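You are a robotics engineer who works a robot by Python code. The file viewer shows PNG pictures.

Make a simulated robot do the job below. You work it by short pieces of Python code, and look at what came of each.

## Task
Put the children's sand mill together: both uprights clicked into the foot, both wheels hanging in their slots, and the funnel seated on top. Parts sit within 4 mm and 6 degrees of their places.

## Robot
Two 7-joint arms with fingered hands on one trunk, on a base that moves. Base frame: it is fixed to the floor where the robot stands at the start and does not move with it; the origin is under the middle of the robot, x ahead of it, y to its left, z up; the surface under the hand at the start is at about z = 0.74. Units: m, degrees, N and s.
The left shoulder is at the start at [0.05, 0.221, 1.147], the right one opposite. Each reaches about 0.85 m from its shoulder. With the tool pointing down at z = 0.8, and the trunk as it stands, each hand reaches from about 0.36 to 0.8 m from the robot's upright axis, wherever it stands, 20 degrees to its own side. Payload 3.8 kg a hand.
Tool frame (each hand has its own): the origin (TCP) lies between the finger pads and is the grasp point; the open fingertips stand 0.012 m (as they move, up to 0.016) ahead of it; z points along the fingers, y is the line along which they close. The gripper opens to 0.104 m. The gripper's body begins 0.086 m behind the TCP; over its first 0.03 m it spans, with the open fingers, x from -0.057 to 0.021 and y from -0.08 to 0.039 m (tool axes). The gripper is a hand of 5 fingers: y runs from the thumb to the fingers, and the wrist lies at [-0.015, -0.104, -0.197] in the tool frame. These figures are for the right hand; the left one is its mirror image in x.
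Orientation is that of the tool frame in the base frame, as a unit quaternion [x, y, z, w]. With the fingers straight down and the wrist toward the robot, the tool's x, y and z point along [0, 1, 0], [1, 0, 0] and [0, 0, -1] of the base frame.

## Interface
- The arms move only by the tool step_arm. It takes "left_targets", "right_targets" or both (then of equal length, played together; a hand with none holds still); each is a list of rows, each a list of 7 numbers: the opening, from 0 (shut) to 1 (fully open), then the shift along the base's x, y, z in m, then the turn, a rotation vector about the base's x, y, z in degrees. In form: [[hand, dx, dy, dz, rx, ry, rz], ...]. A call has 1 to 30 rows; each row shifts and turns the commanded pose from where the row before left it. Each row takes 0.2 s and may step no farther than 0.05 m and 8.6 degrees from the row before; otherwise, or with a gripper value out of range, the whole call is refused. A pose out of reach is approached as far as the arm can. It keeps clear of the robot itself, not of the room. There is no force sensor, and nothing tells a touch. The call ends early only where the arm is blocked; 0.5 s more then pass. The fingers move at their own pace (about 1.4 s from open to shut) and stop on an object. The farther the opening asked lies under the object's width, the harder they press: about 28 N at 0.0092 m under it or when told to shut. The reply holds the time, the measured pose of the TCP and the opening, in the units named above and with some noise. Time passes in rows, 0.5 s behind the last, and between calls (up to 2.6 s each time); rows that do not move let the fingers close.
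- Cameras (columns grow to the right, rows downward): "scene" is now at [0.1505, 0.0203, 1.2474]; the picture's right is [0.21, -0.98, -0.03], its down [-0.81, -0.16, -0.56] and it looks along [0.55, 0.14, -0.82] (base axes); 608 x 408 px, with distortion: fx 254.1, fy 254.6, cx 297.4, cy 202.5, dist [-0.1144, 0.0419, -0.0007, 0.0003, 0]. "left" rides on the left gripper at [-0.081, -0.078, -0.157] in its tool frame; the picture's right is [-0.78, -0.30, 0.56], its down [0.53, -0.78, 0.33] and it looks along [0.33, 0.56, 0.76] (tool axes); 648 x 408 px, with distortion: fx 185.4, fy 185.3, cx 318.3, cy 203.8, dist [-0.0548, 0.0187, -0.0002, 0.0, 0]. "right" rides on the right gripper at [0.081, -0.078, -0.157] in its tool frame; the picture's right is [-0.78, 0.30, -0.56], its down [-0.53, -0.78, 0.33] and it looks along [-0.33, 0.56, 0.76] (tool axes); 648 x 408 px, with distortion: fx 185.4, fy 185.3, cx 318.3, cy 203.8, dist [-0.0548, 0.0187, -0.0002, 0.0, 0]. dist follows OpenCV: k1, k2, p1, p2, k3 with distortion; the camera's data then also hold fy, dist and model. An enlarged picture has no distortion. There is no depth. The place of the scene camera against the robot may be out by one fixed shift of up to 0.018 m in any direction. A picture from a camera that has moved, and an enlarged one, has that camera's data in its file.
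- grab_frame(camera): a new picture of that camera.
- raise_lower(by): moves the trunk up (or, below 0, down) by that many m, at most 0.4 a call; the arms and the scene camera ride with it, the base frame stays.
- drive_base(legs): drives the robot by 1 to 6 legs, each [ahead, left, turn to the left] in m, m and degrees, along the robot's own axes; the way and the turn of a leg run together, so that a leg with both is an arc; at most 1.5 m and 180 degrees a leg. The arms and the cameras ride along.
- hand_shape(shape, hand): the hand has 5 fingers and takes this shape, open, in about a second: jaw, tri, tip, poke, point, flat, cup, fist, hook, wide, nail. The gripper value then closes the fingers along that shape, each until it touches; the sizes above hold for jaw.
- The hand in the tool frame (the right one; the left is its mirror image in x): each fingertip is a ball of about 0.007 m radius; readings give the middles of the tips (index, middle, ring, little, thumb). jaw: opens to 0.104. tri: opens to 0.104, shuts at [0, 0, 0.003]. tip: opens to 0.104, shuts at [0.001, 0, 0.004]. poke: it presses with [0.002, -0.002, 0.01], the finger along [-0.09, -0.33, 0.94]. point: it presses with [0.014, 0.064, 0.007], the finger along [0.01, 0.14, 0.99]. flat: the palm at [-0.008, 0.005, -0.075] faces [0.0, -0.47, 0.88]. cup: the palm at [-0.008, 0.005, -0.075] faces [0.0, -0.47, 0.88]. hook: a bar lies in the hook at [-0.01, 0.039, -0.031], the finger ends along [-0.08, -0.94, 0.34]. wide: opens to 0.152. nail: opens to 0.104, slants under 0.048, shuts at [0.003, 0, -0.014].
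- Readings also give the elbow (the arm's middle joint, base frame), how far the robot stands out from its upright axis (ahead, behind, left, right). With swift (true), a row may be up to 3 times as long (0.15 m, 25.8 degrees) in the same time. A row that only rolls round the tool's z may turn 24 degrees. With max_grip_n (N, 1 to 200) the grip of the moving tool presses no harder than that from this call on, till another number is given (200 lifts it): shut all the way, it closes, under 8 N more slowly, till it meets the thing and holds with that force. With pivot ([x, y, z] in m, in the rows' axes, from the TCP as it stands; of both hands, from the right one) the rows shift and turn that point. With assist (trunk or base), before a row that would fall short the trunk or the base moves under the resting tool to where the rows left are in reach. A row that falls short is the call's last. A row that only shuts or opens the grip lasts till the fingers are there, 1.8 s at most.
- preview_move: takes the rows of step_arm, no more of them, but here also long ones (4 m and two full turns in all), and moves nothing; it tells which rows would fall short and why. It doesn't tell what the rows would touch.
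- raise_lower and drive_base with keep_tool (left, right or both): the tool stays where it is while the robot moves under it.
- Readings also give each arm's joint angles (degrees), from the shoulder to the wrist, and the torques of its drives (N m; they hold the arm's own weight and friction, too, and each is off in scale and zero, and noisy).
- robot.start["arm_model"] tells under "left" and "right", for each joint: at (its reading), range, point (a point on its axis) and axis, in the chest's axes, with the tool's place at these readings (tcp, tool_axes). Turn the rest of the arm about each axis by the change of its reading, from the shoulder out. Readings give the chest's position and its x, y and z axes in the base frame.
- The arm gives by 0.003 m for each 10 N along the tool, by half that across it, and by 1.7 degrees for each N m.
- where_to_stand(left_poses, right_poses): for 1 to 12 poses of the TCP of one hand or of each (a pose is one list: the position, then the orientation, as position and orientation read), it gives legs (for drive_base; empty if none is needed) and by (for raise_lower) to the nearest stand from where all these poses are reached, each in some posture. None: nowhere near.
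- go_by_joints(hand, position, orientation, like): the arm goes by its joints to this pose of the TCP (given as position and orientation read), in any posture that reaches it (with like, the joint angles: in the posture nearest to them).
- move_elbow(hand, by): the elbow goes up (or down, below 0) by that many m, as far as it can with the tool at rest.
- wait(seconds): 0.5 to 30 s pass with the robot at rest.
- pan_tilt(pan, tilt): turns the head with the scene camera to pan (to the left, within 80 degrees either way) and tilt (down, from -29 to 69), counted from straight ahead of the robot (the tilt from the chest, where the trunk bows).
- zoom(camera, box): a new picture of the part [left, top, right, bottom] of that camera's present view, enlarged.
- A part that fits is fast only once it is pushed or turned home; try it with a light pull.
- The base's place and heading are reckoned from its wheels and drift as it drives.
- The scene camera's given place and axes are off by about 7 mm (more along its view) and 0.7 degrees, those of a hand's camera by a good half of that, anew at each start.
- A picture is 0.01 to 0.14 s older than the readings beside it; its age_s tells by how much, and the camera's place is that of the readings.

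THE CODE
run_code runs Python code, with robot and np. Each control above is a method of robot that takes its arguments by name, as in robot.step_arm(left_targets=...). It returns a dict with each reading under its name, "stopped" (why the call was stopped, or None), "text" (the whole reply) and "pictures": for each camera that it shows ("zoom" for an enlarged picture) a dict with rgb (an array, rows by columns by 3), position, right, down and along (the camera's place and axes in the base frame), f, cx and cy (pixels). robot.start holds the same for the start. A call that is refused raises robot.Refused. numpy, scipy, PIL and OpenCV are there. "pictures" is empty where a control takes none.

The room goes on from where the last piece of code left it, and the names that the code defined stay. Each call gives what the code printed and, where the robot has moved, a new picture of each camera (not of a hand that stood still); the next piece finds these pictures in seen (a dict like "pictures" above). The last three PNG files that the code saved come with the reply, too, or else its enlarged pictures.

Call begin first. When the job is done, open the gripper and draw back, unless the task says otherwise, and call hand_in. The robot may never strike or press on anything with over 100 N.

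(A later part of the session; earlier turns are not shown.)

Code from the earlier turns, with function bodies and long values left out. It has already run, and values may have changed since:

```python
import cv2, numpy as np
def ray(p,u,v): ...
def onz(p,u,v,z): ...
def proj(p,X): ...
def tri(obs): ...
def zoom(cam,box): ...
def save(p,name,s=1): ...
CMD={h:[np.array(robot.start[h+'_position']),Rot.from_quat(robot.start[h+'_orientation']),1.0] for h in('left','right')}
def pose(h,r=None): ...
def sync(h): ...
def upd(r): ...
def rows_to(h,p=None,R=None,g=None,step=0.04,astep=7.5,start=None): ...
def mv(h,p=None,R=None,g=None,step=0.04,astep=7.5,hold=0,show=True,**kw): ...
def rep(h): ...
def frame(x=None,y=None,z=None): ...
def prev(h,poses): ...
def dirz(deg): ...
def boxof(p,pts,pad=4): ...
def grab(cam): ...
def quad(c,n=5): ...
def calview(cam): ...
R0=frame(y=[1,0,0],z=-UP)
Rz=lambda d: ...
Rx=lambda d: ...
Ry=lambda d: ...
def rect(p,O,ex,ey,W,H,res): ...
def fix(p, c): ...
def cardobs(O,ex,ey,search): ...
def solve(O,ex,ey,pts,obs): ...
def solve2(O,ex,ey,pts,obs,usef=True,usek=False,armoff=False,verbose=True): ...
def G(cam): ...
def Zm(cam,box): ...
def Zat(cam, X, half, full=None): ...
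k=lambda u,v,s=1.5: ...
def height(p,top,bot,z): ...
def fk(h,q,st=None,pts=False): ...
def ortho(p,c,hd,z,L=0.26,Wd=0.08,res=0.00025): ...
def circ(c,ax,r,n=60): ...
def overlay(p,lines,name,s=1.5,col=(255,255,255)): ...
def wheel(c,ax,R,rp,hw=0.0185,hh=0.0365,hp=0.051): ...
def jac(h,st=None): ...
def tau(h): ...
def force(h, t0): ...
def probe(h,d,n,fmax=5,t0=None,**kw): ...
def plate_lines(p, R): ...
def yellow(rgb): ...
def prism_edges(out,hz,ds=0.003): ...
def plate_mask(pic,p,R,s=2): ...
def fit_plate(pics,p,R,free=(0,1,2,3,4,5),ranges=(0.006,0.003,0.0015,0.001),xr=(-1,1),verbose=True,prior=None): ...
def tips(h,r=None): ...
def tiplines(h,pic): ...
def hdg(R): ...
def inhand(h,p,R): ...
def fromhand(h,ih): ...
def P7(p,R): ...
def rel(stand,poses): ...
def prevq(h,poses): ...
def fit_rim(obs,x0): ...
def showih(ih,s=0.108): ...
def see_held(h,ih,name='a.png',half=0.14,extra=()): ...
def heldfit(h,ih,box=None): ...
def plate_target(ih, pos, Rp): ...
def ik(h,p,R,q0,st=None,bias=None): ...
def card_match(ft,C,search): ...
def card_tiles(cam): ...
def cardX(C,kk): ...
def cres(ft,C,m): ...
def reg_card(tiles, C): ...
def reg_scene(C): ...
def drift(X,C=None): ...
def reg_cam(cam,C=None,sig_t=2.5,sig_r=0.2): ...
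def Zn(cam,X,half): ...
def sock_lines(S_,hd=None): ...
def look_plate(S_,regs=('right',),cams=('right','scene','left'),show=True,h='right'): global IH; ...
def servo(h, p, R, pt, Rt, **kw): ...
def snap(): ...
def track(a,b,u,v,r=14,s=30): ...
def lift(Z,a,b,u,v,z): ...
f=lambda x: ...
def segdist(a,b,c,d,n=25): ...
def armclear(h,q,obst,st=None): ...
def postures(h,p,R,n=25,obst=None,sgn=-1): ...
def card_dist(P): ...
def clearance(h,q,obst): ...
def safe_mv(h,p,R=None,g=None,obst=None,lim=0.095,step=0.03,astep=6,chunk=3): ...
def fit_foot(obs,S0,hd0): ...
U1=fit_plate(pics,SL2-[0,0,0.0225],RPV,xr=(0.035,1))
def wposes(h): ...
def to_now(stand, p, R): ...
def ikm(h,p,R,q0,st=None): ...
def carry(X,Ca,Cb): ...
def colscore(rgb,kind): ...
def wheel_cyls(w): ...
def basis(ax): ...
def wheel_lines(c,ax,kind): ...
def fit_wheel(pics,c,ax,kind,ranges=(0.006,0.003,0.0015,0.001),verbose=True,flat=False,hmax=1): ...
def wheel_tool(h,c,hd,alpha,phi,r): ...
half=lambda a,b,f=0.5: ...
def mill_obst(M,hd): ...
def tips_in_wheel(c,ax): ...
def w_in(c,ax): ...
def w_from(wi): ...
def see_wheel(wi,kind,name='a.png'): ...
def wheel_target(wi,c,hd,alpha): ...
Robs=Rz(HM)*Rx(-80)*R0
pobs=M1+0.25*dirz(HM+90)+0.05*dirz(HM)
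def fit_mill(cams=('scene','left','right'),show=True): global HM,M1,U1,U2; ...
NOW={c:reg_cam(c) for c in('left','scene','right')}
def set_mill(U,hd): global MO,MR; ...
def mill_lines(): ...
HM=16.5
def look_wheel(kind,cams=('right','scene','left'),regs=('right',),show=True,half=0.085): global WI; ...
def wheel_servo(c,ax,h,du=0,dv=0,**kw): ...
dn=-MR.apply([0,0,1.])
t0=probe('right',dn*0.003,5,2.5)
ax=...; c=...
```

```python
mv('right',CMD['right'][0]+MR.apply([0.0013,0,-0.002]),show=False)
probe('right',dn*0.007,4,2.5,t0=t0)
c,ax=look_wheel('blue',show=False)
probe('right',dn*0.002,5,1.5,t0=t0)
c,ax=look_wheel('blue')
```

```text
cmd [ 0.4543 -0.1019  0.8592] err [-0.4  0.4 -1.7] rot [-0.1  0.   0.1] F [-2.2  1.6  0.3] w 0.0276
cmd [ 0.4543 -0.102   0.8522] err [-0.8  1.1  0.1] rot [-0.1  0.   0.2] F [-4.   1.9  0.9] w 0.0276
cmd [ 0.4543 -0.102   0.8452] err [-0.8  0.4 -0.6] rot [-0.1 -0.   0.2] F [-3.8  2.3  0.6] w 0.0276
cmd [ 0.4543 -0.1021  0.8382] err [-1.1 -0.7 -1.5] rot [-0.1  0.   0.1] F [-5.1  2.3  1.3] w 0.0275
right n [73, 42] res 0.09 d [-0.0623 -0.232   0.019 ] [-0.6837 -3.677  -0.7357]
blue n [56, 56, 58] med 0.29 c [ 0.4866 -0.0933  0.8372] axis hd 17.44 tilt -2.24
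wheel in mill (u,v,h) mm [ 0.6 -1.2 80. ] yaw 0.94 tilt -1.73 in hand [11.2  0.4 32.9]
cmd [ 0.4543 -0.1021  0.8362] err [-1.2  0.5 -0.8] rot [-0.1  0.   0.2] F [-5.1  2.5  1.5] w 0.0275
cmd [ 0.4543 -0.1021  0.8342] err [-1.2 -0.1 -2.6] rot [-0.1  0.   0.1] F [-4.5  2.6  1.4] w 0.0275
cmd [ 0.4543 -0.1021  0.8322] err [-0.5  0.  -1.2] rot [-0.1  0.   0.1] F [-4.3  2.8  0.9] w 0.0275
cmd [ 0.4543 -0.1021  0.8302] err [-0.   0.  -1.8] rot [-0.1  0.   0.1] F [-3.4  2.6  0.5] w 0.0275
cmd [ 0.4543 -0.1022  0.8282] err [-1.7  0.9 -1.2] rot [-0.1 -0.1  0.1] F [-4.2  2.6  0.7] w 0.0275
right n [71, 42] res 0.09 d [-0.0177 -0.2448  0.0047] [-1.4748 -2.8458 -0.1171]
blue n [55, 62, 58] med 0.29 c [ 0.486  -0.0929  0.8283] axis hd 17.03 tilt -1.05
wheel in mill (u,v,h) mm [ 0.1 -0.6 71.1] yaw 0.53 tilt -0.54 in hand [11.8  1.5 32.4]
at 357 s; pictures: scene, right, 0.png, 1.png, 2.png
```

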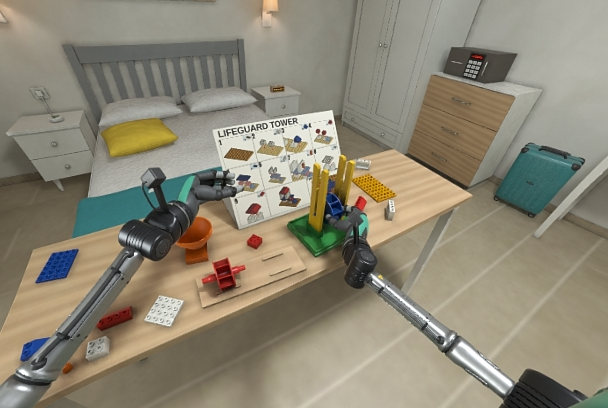

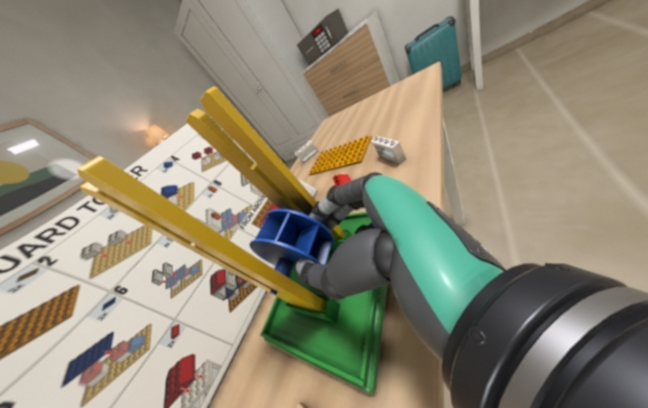

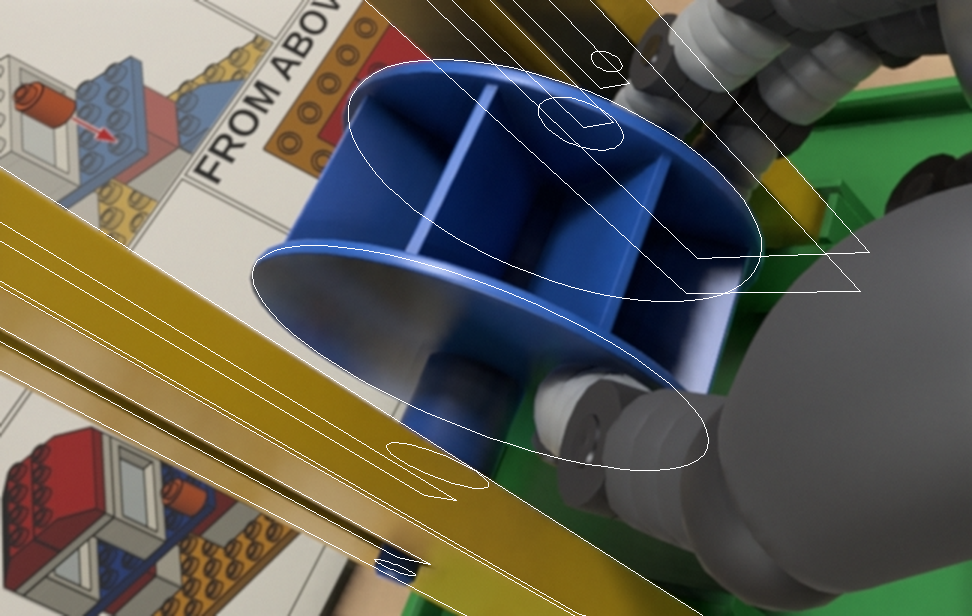

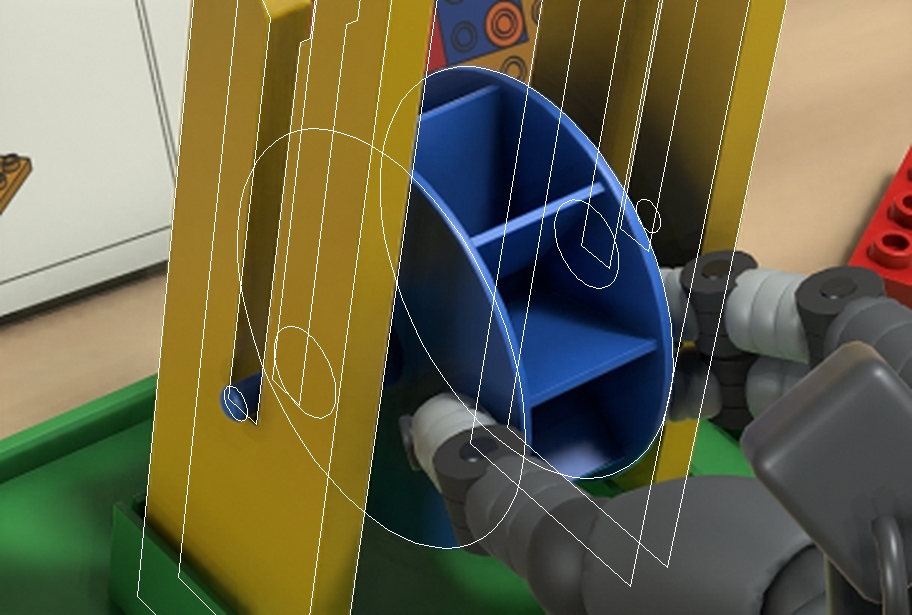

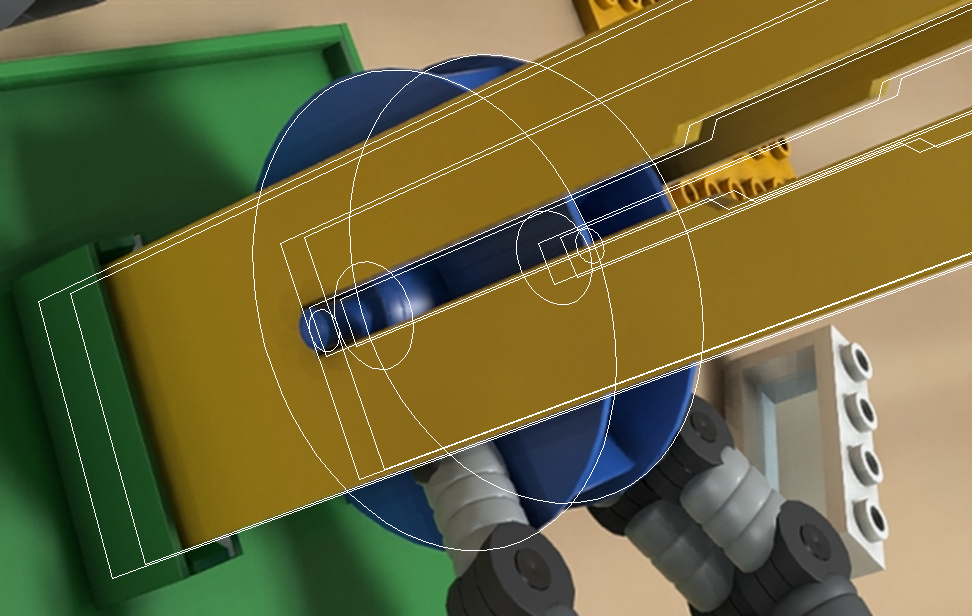

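```python
r=mv('right',g=0.39,hold=3);print([r['right_fingertips'][j] for j in(0,1,4)])
ub=-dirz(HM)
mv('right',CMD['right'][0]+0.012*ub+[0,0,0.002],step=0.003)
mv('right',CMD['right'][0]+0.035*ub+[0,0,0.012],step=0.008,hold=1)
NOW['right']=reg_cam('right')
pics=[Zn(cm,MO+MR.apply([0,0,0.071]),0.085) for cm in('right','scene','left')]
cBl,aBl=fit_wheel(pics,MO+MR.apply([0,0,0.071]),MR.apply([0,1,0]),'blue');print(MR.inv().apply(cBl-MO)*1000)
for i,Z in enumerate(pics): overlay(Z,mill_lines(),f'{i}.png')
```

```text
right p [ 0.4525 -0.1013  0.8271] err mm [-1.8  0.9 -1.1] rot err [-0.09 -0.05  0.07] w 0.041 q [15.7, 32.0, -22.5, 95.4, -39.4, -45.7, 154.6] t 358.9
[[0.0075, 0.0266, 0.0042], [-0.0078, 0.0273, 0.0038], [-0.0006, -0.0292, 0.0024]]
right p [ 0.4415 -0.104   0.83  ] err mm [-1.3  1.6 -0.2] rot err [-0.06 -0.05  0.22] w 0.041 q [12.2, 30.4, -18.7, 98.0, -39.7, -44.5, 151.8] t 360.2
right p [ 0.4089 -0.1154  0.8412] err mm [-0.4  0.1 -1. ] rot err [-0.1   0.04  0.07] w 0.041 q [4.8, 33.9, -15.0, 106.4, -37.8, -46.0, 151.1] t 361.7
right n [76, 39] res 0.1 d [ 0.0396 -0.337   0.0416] [ 1.3066 -3.3024 -0.0843]
blue n [58, 70, 68] med 0.3 c [ 0.4866 -0.0926  0.8268] axis hd 16.94 tilt 0.52
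[ 0.731  -0.5149 69.5765]
at 362 s; pictures: scene, right, 0.png, 1.png, 2.png
```

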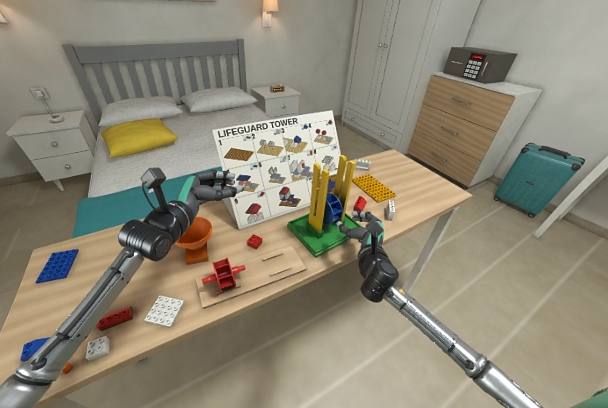

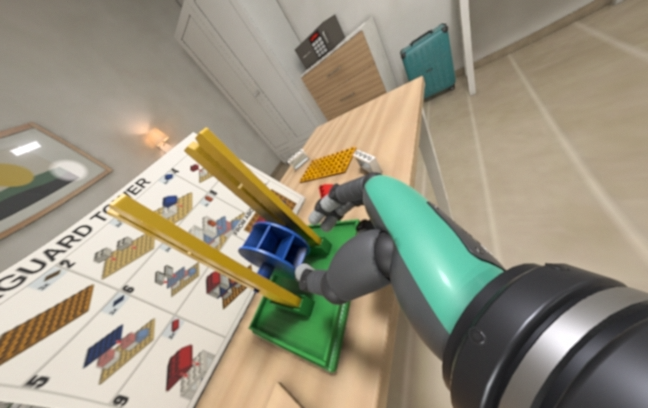

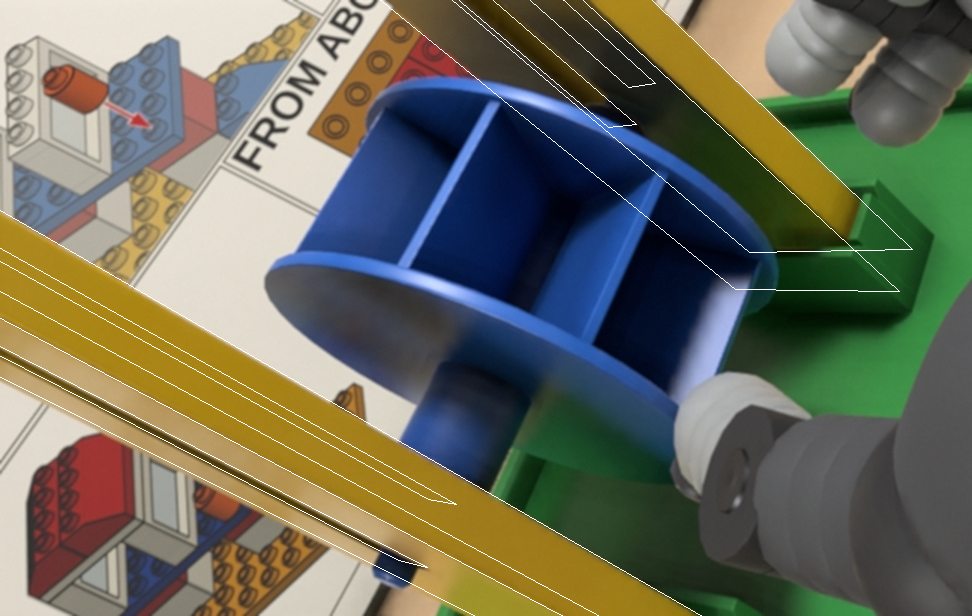

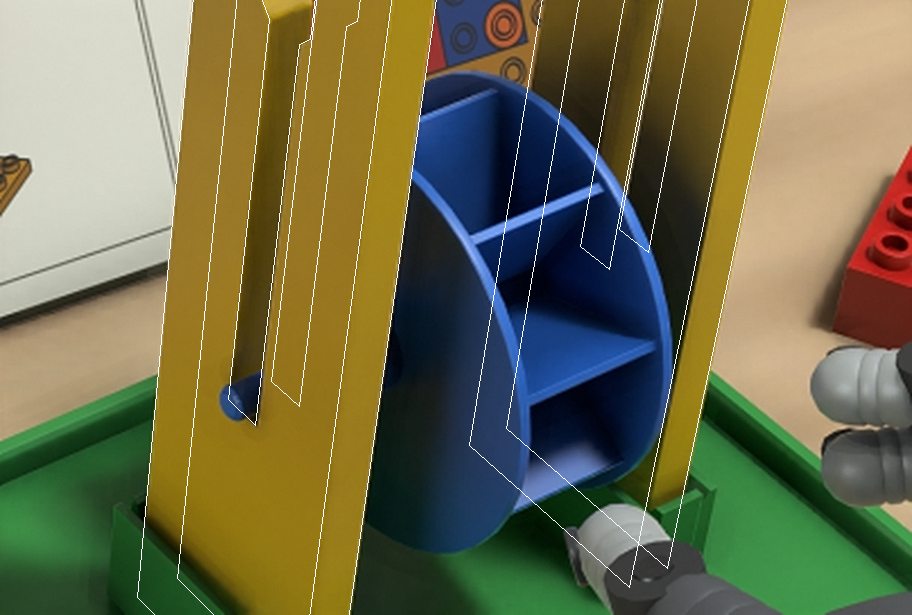

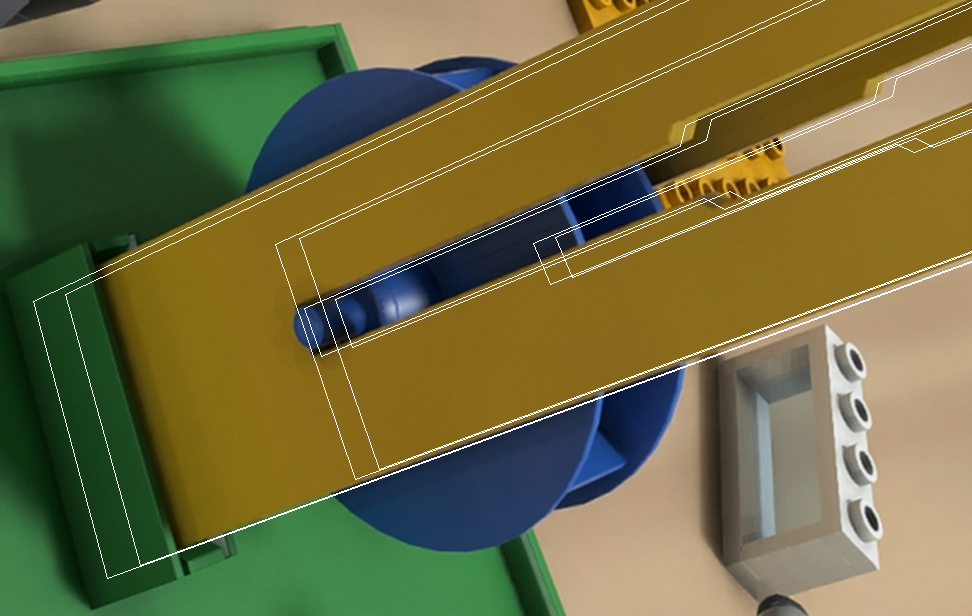

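```python
mv('left',[0.40,0.40,1.02],Rz(5)*Rx(-55)*R0);mv('left',[0.38,0.62,1.0],Rz(0)*Rx(-45)*R0)
cR=np.array([0.3685,0.218,0.782]);pG,RG=wheel_tool('right',cR,8.9,45,38,0.0285);zg=RG.apply([0,0,1.])
Wp=[(CMD['right'][0]+[-0.04,0,0.04],CMD['right'][1]),([0.33,0.08,0.89],RG),(pG-0.06*zg,RG)]
pE,RE=wheel_tool('right',MO+[0,0,0.27],HM,14,7,0.028)
t=prevq('right',Wp+[(pG,RG),(pG+[0,0,0.1],RG),([0.42,0.02,1.04],RE),(pE,RE),(pE-[0,0,0.115],RE)]);print(t)
if 'every' in t:
    for p_,R_ in Wp:
        if not safe_mv('right',p_,R_,g=0.55,chunk=6): break
    mv('right',hold=1)
    Z=Zat('right',cR,0.085);cb2,ab2=fit_wheel([Z],cR,dirz(98.9),'red');overlay(Z,wheel_lines(cb2,ab2,'red')+tiplines('right',Z),'a.png')
```

```text
left p [0.4    0.3996 1.0211] err mm [ 0.  -0.4  1.1] rot err [-0.22 -0.22  0.04] w 0.03 q [54.9, 66.4, -41.4, 102.2, 96.7, -40.3, 44.0] t 363.7
left p [0.378  0.6201 1.0001] err mm [-2.   0.1  0.1] rot err [-0.15  0.01 -0.18] w 0.03 q [51.9, 71.7, -31.3, 72.0, 118.6, -65.1, 0.4] t 365.6
every row is in reach
[ 0.369 -0.116  0.882] [ -4.  38. -10. 119. -33. -51. 148.] [-0.15 -0.2   0.91] (np.float64(0.296), np.float64(0.473), np.float64(0.913))
[0.336 0.052 0.889] [ 18.  14. -36. 122. -38. -98. 121.] [-0.06 -0.07  0.86] (np.float64(0.35), np.float64(0.469), np.float64(0.865))
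[0.33 0.08 0.89] [  21.    9.  -38.  119.  -40. -103.  119.] [-0.04 -0.05  0.87] (np.float64(0.363), np.float64(0.466), np.float64(0.865))
[0.302 0.208 0.844] [  26.   -2.  -55.  101.  -46. -109.  134.] [-0.03  0.02  0.87] (np.float64(0.449), np.float64(0.478), np.float64(0.873))
right p [0.3007 0.2076 0.8453] err mm [-1.3  0.   0.9] rot err [ 0.2  -0.19  0.24] w 0.0558 q [26.1, -2.4, -55.2, 101.2, -45.3, -108.7, 133.8] t 371.3
red n [129] med 0.14 c [0.3659 0.2195 0.7824] axis hd 9.27 tilt 0.43
at 371 s; pictures: scene, right, left, a.png
```

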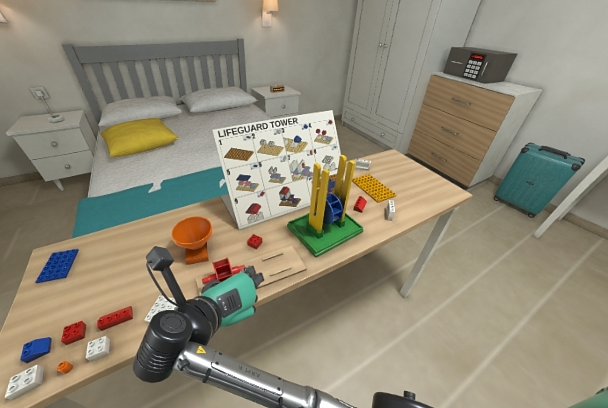

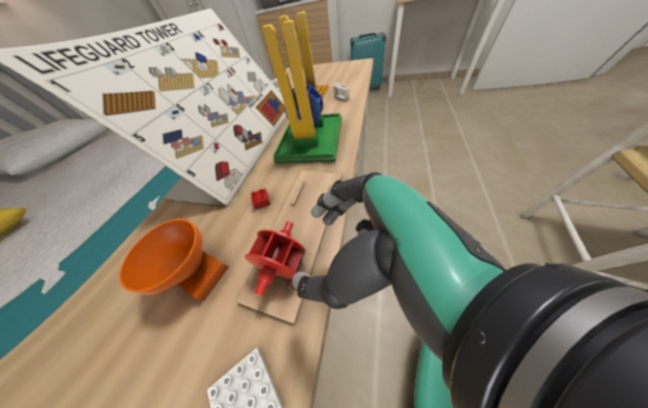

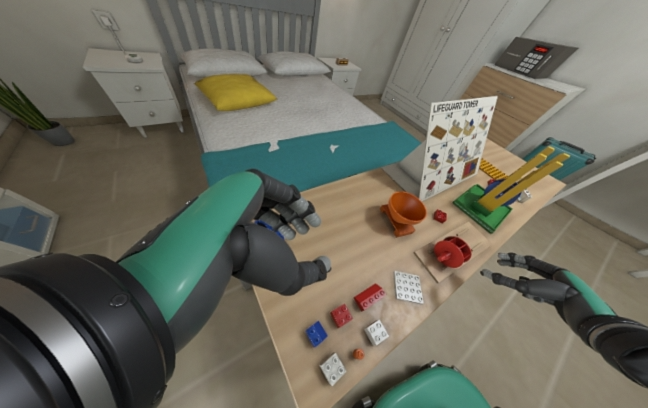

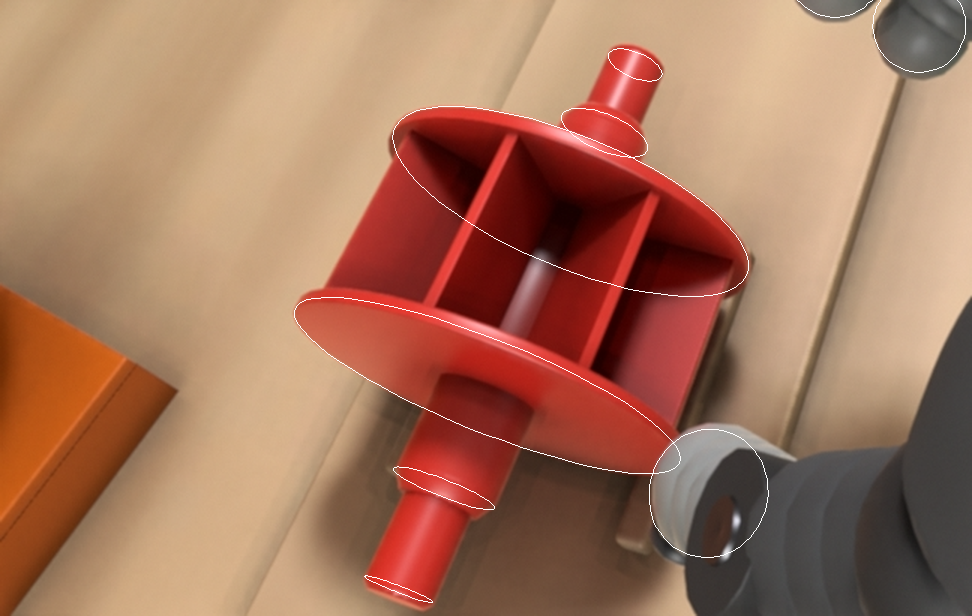

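```python
cR=np.array([0.3668,0.2193,0.7822]);pG,RG=wheel_tool('right',cR,9.1,45,39,0.0275);zg=RG.apply([0,0,1.])
mv('right',pG-0.02*zg,RG,step=0.012,hold=1)
Z=Zat('right',cR,0.075);cb2,ab2=fit_wheel([Z],cR,dirz(99.1),'red');tips_in_wheel(cb2,ab2)
if np.linalg.norm(cb2-cR)<0.005:
    mv('right',pG,step=0.008,hold=1)
    Z=Zat('right',cR,0.075);cb2,ab2=fit_wheel([Z],cR,dirz(99.1),'red');tips_in_wheel(cb2,ab2);print(w_in(cb2,ab2))
overlay(Z,wheel_lines(cb2,ab2,'red')+tiplines('right',Z),'a.png');save(Zat('left',cR,0.07),'b.png',1.5)
```

```text
right p [0.3287 0.2127 0.8159] err mm [-0.6 -0.6 -0.2] rot err [ 0.14 -0.15 -0.11] w 0.0558 q [31.6, -1.5, -57.3, 92.3, -38.5, -105.7, 140.6] t 372.7
red n [120] med 0.11 c [0.3654 0.2201 0.7818] axis hd 9.16 tilt 0.27
tips (axial, radius) mm [(np.float64(-37.0), np.float64(47.2)), (np.float64(-37.0), np.float64(48.2)), (np.float64(36.0), np.float64(47.6))]
right p [0.3426 0.2158 0.8014] err mm [-0.7  0.3 -0.6] rot err [ 0.14 -0.15 -0.11] w 0.0558 q [33.1, -2.0, -57.5, 87.5, -36.9, -103.1, 143.0] t 373.6
red n [116] med 0.11 c [0.3666 0.2193 0.7821] axis hd 9.17 tilt 0.25
tips (axial, radius) mm [(np.float64(-35.3), np.float64(27.5)), (np.float64(-35.3), np.float64(29.7)), (np.float64(37.7), np.float64(28.0))]
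(array([0.0034, 0.0003, 0.0308]), array([-0.0005, -1.    , -0.004 ]))
at 374 s; pictures: scene, right, a.png, b.png
```

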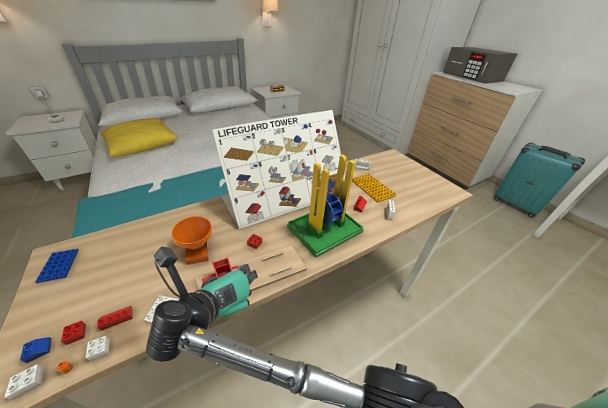

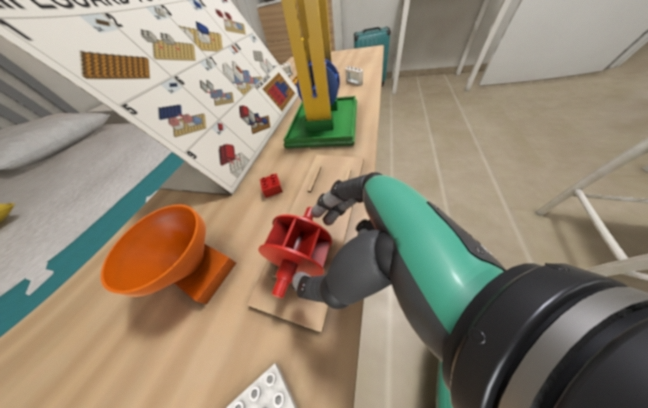

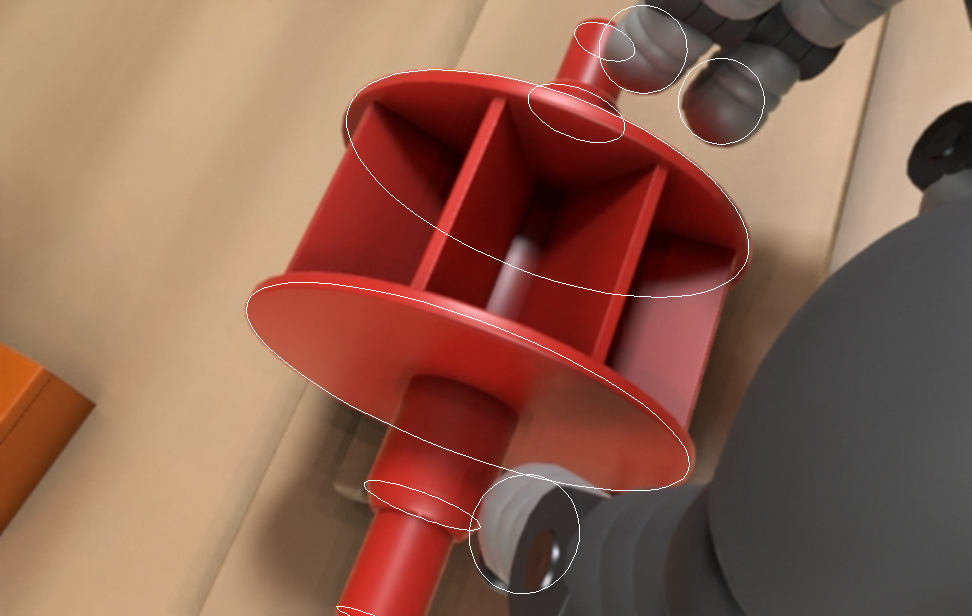

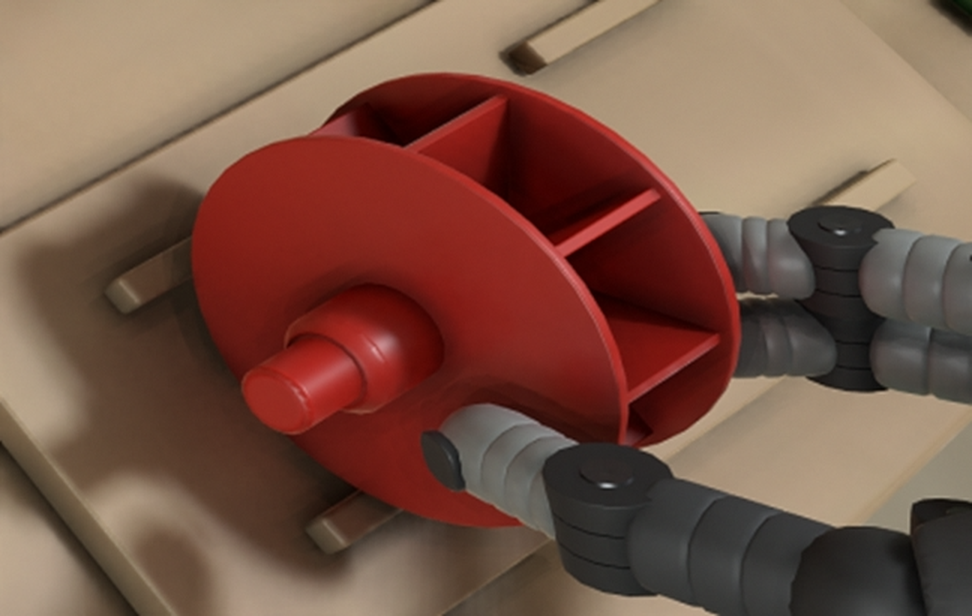

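```python
mv('right',g=0.37,hold=1,max_grip_n=14);r=mv('right',g=0,hold=3,max_grip_n=14);print([r['right_fingertips'][j] for j in(0,1,4)])
WI=see_wheel(w_in(cb2,ab2),'red')
r=mv('right',pG+[0,0,0.04],step=0.006,hold=2)
WI=see_wheel(WI,'red','b.png')
for i in range(2):
    upd(robot.wait(seconds=2));WI=see_wheel(WI,'red','b.png')
```

```text
right p [0.3425 0.2157 0.8014] err mm [-0.8  0.2 -0.6] rot err [ 0.2  -0.19  0.04] w 0.0379 q [33.1, -1.9, -57.5, 87.5, -36.9, -103.0, 143.0] t 375.1
right p [0.3426 0.2158 0.8013] err mm [-0.7  0.3 -0.7] rot err [ 0.2  -0.19  0.04] w 0.0301 q [33.1, -2.0, -57.5, 87.5, -36.9, -103.0, 143.0] t 376.8
[[0.0096, 0.0216, 0.0033], [-0.0089, 0.0232, 0.0037], [0.0001, -0.0242, 0.002]]
red n [105] med 0.14 c [0.367  0.2188 0.7823] axis hd 9.6 tilt 0.34
in hand [ 3.8  1.  30.8] [-0.0035 -1.     -0.0077]
right p [0.3411 0.2164 0.8417] err mm [-2.2  0.9 -0.3] rot err [ 0.13 -0.04 -0.11] w 0.0301 q [36.8, -1.4, -58.1, 92.2, -34.4, -108.5, 139.9] t 378.8
red n [105] med 0.13 c [0.3665 0.2206 0.824 ] axis hd 9.74 tilt -0.19
in hand [ 5.6 -0.2 30.7] [-0.0131 -0.9999 -0.0055]
red n [103] med 0.13 c [0.3663 0.2207 0.8234] axis hd 9.15 tilt 0.73
in hand [ 5.2 -0.2 30.9] [ 0.0067 -1.     -0.0069]
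red n [102] med 0.14 c [0.3665 0.2206 0.823 ] axis hd 9.11 tilt 1.14
in hand [ 5.  -0.  31.4] [ 0.0122 -0.9999 -0.0115]
at 383 s; pictures: scene, right, a.png, b.png
```

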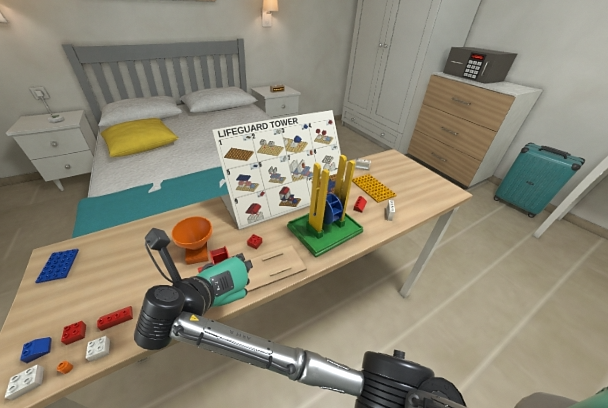

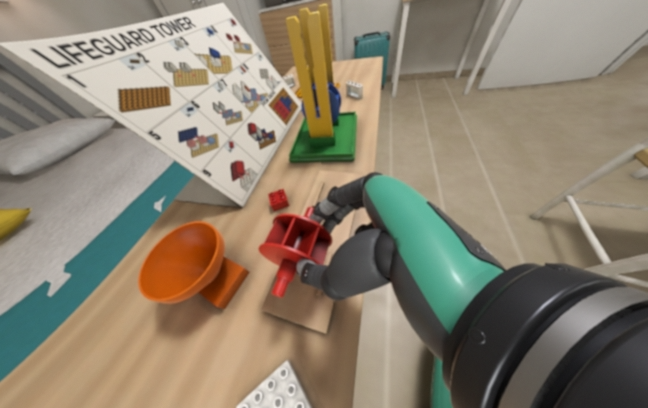

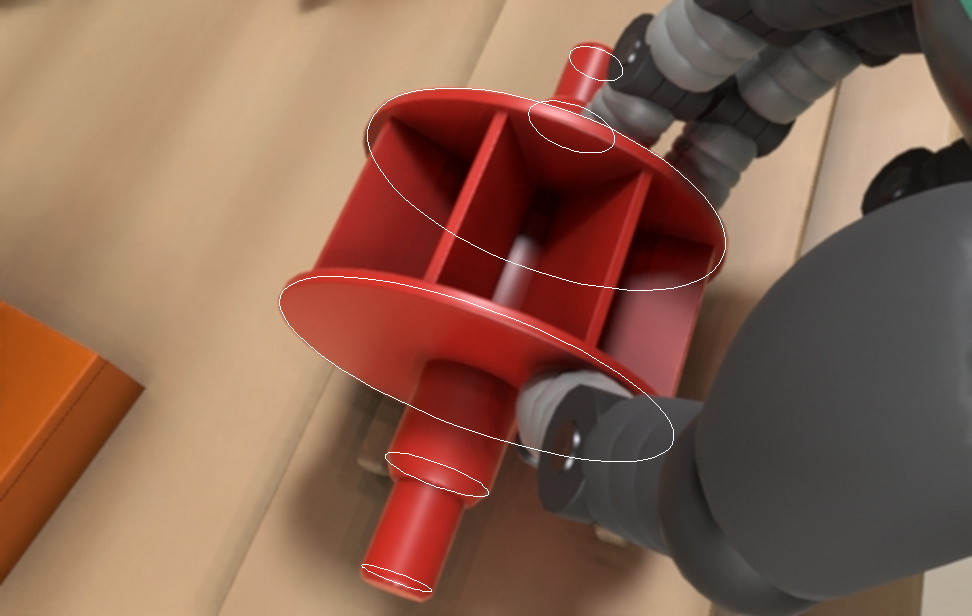

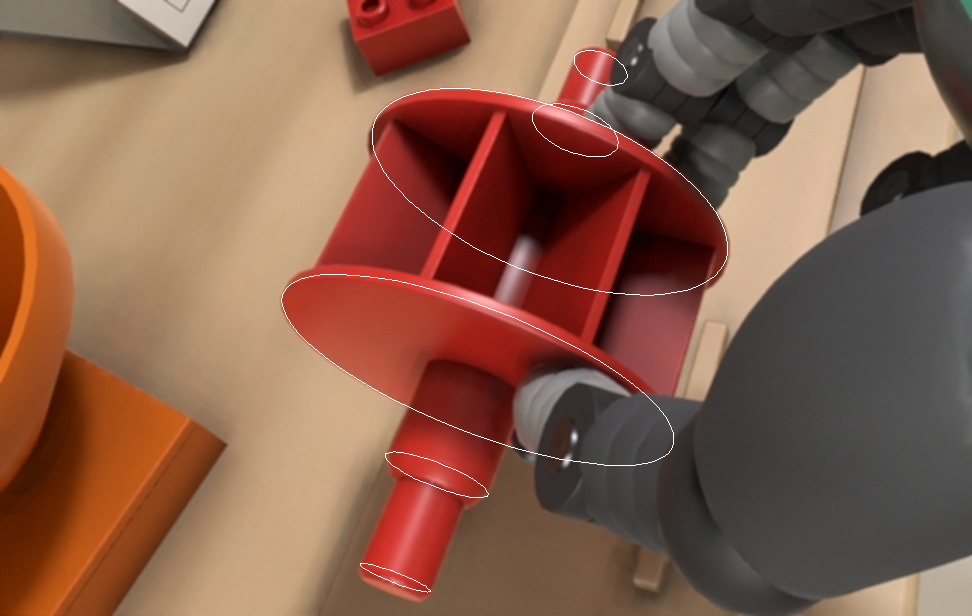

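```python
ALPHA=14
pE,RE=wheel_target(WI,MO+MR.apply([0,0,0.272]),HM,ALPHA)
Wp=[(pG+[0.02,-0.02,0.10],RG),([0.42,0.03,1.035],RE),(pE,RE)]
t=prevq('right',Wp+[(pE-[0,0,0.115],RE)]);print(t)
if 'every' in t:
    for p_,R_ in Wp:
        if not safe_mv('right',p_,R_,step=0.02,astep=4,chunk=6): break
    mv('right',hold=1)
    mv('left',[0.38,0.4,1.02],Rz(5)*Rx(-55)*R0);mv('left',pobs,Robs,hold=1)
    NOW={c_:reg_cam(c_) for c_ in('left','scene','right')}
    pics=fit_mill(show=False);print(MR.inv().apply(U1[0]-MO)*1000)
    set_mill(U1,HM)
    c,ax=look_wheel('red',regs=())
```

```text
every row is in reach
[0.363 0.196 0.902] [  42.   -0.  -54.   97.  -32. -112.  133.] [0.04 0.   0.91] (np.float64(0.385), np.float64(0.447), np.float64(0.911))
[0.394 0.105 0.975] [ 39.  17. -47. 115. -31. -99. 133.] [ 0.03 -0.08  0.91] (np.float64(0.342), np.float64(0.457), np.float64(0.91))
[0.42  0.03  1.035] [ 36.  31. -38. 121. -27. -83. 140.] [ 0.01 -0.15  0.93] (np.float64(0.297), np.float64(0.468), np.float64(0.925))
[ 0.45  -0.081  1.032] [ 31.  44. -25. 117. -15. -69. 142.] [-0.02 -0.21  0.95] (np.float64(0.234), np.float64(0.461), np.float64(0.953))
[ 0.455 -0.099  1.032] [ 32.  46. -24. 115. -13. -66. 142.] [-0.02 -0.22  0.96] (np.float64(0.225), np.float64(0.456), np.float64(0.96))
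right p [ 0.4565 -0.0969  1.0286] err mm [ 1.6  2.4 -3.3] rot err [-0.21 -0.12  0.07] w 0.0296 q [31.4, 46.1, -23.9, 115.4, -12.7, -66.0, 142.1] t 390.1
left p [0.3803 0.3983 1.0201] err mm [ 0.3 -1.7  0.1] rot err [-0.16 -0.14  0.01] w 0.03 q [52.2, 70.0, -40.3, 106.9, 96.6, -38.4, 46.0] t 391.9
left p [0.4659 0.1639 0.9711] err mm [2.1 2.5 1.1] rot err [ 0.17 -0.19  0.  ] w 0.03 q [44.4, 21.6, -41.5, 90.3, 30.8, -22.4, 91.9] t 393.9
left n [121, 102] res 0.04 d [-0.3182  0.0229  0.0937] [ 0.6138 -1.6056 -0.1392]
scene n [122, 109] res 0.04 d [0.032  0.012  0.0006] [-0.1649  0.2871  0.0529]
right n [75, 33] res 0.09 d [ 0.097  -0.1912 -0.1093] [-0.6657 -2.038  -0.0306]
fit n [156, 299, 87] med mm 0.26 p [ 0.474  -0.0526  0.7569] x [-0.0051  0.0158  0.9999] y [-0.9565 -0.2917 -0.0003]
fit n [124, 183, 10] med mm 0.51 p [ 0.4945 -0.1315  0.7576] x [ 0.0171 -0.0053  0.9998] y [-0.9652 -0.2611  0.0151]
tops [ 0.473  -0.0494  0.9569] [ 0.498  -0.1326  0.9575] 0.08687820530239196 16.712239909596747
[ 0.0954 42.0676  0.0825]
red n [98, 95, 79] med 0.25 c [ 0.4853 -0.087   1.0288] axis hd 16.38 tilt -1.91
wheel in mill (u,v,h) mm [  1.2   2.1 271.3] yaw -0.12 tilt -0.96 in hand [ 6.3 -0.3 28.8]
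at 394 s; pictures: scene, right, left, 0.png, 1.png, 2.png
```

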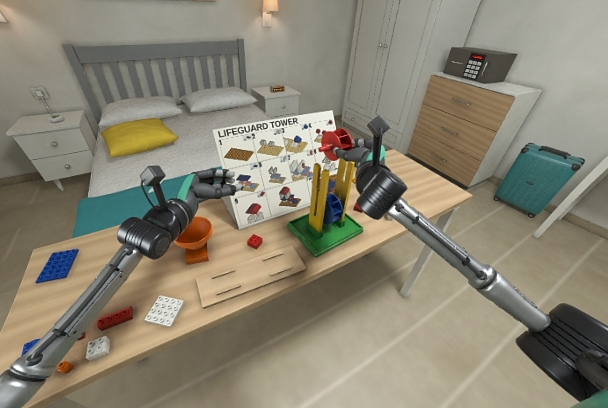

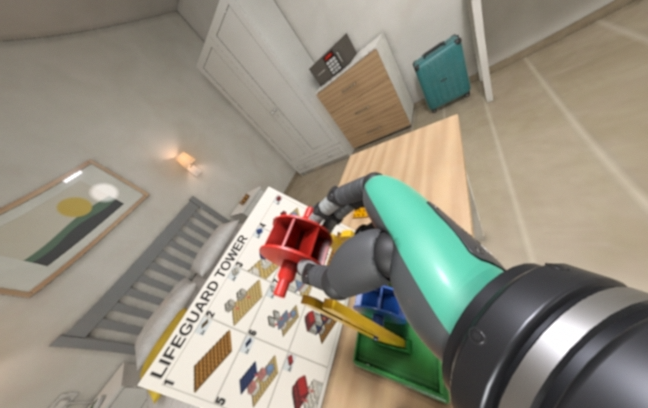

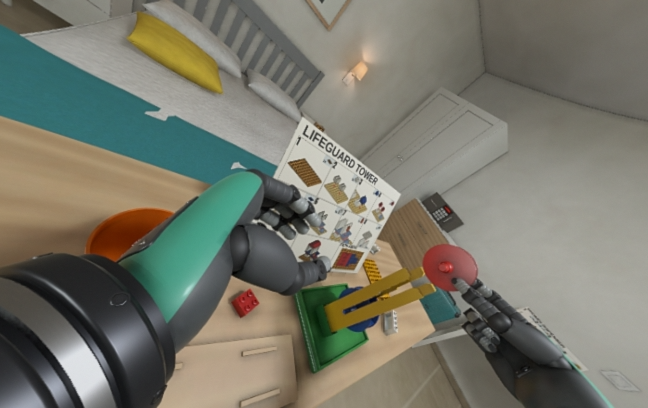

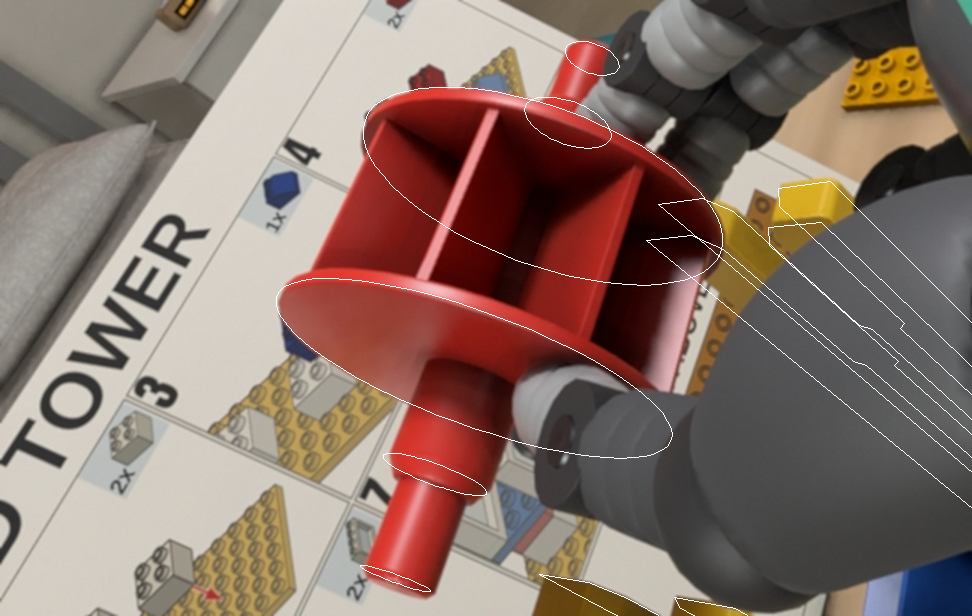

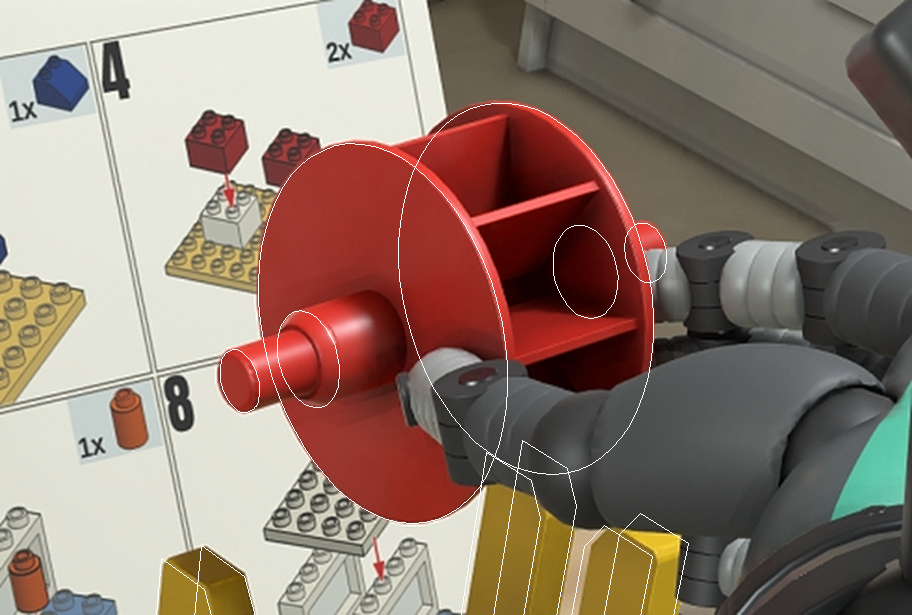

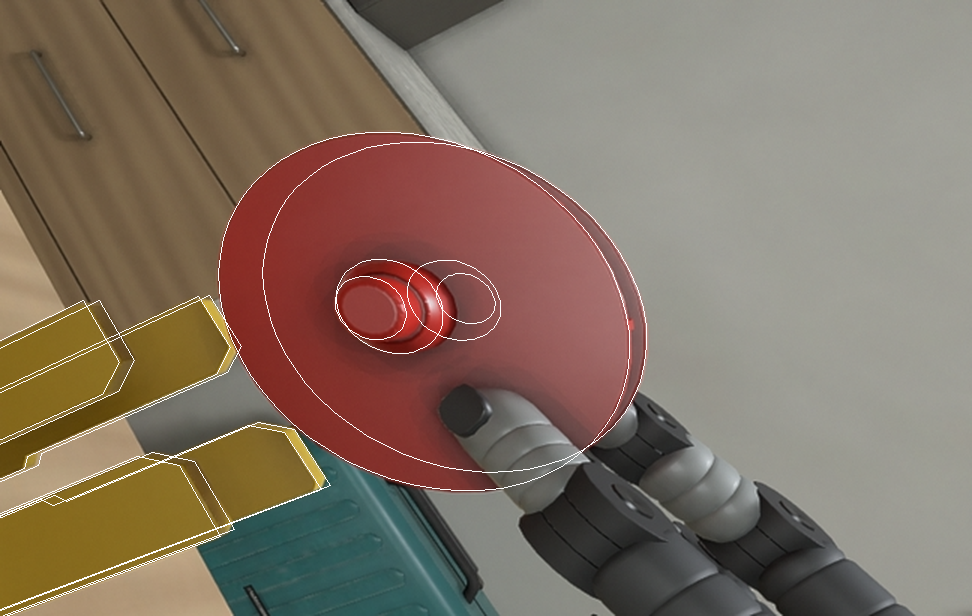

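```python
MR=frame(x=dirz(HM),z=[-0.002,0.008,1]);MO=np.array([0.4737,-0.0517,0.7568])-MR.apply([0,0.04275,0])
c,ax=look_wheel('red',regs=(),show=False)
wheel_servo(c,ax,0.238,step=0.008,astep=1.5,hold=2)
c,ax=look_wheel('red',show=False)
wheel_servo(c,ax,0.230,step=0.004,astep=1.5,hold=2)
c,ax=look_wheel('red',show=False)
Xh=MO+MR.apply([0,0.04,0.222])
for i,cm in enumerate(('right','scene','left')): overlay(Zn(cm,Xh,0.045),wheel_lines(c,ax,'red')+mill_lines(),f'{i}.png')
```

```text
red n [99, 96, 81] med 0.26 c [ 0.4852 -0.0869  1.0288] axis hd 16.29 tilt -1.91
wheel in mill (u,v,h) mm [  1.    3.5 271.7] yaw -0.21 tilt -1.43 in hand [ 6.3 -0.4 28.8]
right p [ 0.4548 -0.1037  0.9971] err mm [-0.2 -0.4 -1.1] rot err [ 0.02 -0.23 -0.19] w 0.0297 q [27.0, 45.5, -23.0, 113.7, -15.3, -62.3, 145.6] t 395.6
right n [75, 40] res 0.08 d [ 0.0642 -0.4141 -0.0965] [-0.3788 -0.5956  0.9379]
red n [89, 96, 79] med 0.22 c [ 0.4844 -0.0938  0.9968] axis hd 16.12 tilt 0.52
wheel in mill (u,v,h) mm [ -1.7  -2.6 239.6] yaw -0.38 tilt 0.99 in hand [ 7.1 -1.3 30.4]
right p [ 0.4555 -0.1007  0.9881] err mm [-0.5 -0.1 -0.5] rot err [-0.17 -0.1   0.  ] w 0.0297 q [26.7, 45.8, -24.4, 112.7, -17.2, -61.0, 146.8] t 396.8
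right n [77, 45] res 0.08 d [ 0.0297 -0.2733  0.0629] [ 0.5398 -1.1357  0.4768]
red n [87, 88, 74] med 0.21 c [ 0.4856 -0.0918  0.9875] axis hd 16.67 tilt -0.68
wheel in mill (u,v,h) mm [ -0.1  -1.  230.4] yaw 0.17 tilt -0.21 in hand [ 7.   0.1 30.6]
at 397 s; pictures: scene, right, 0.png, 1.png, 2.png
```

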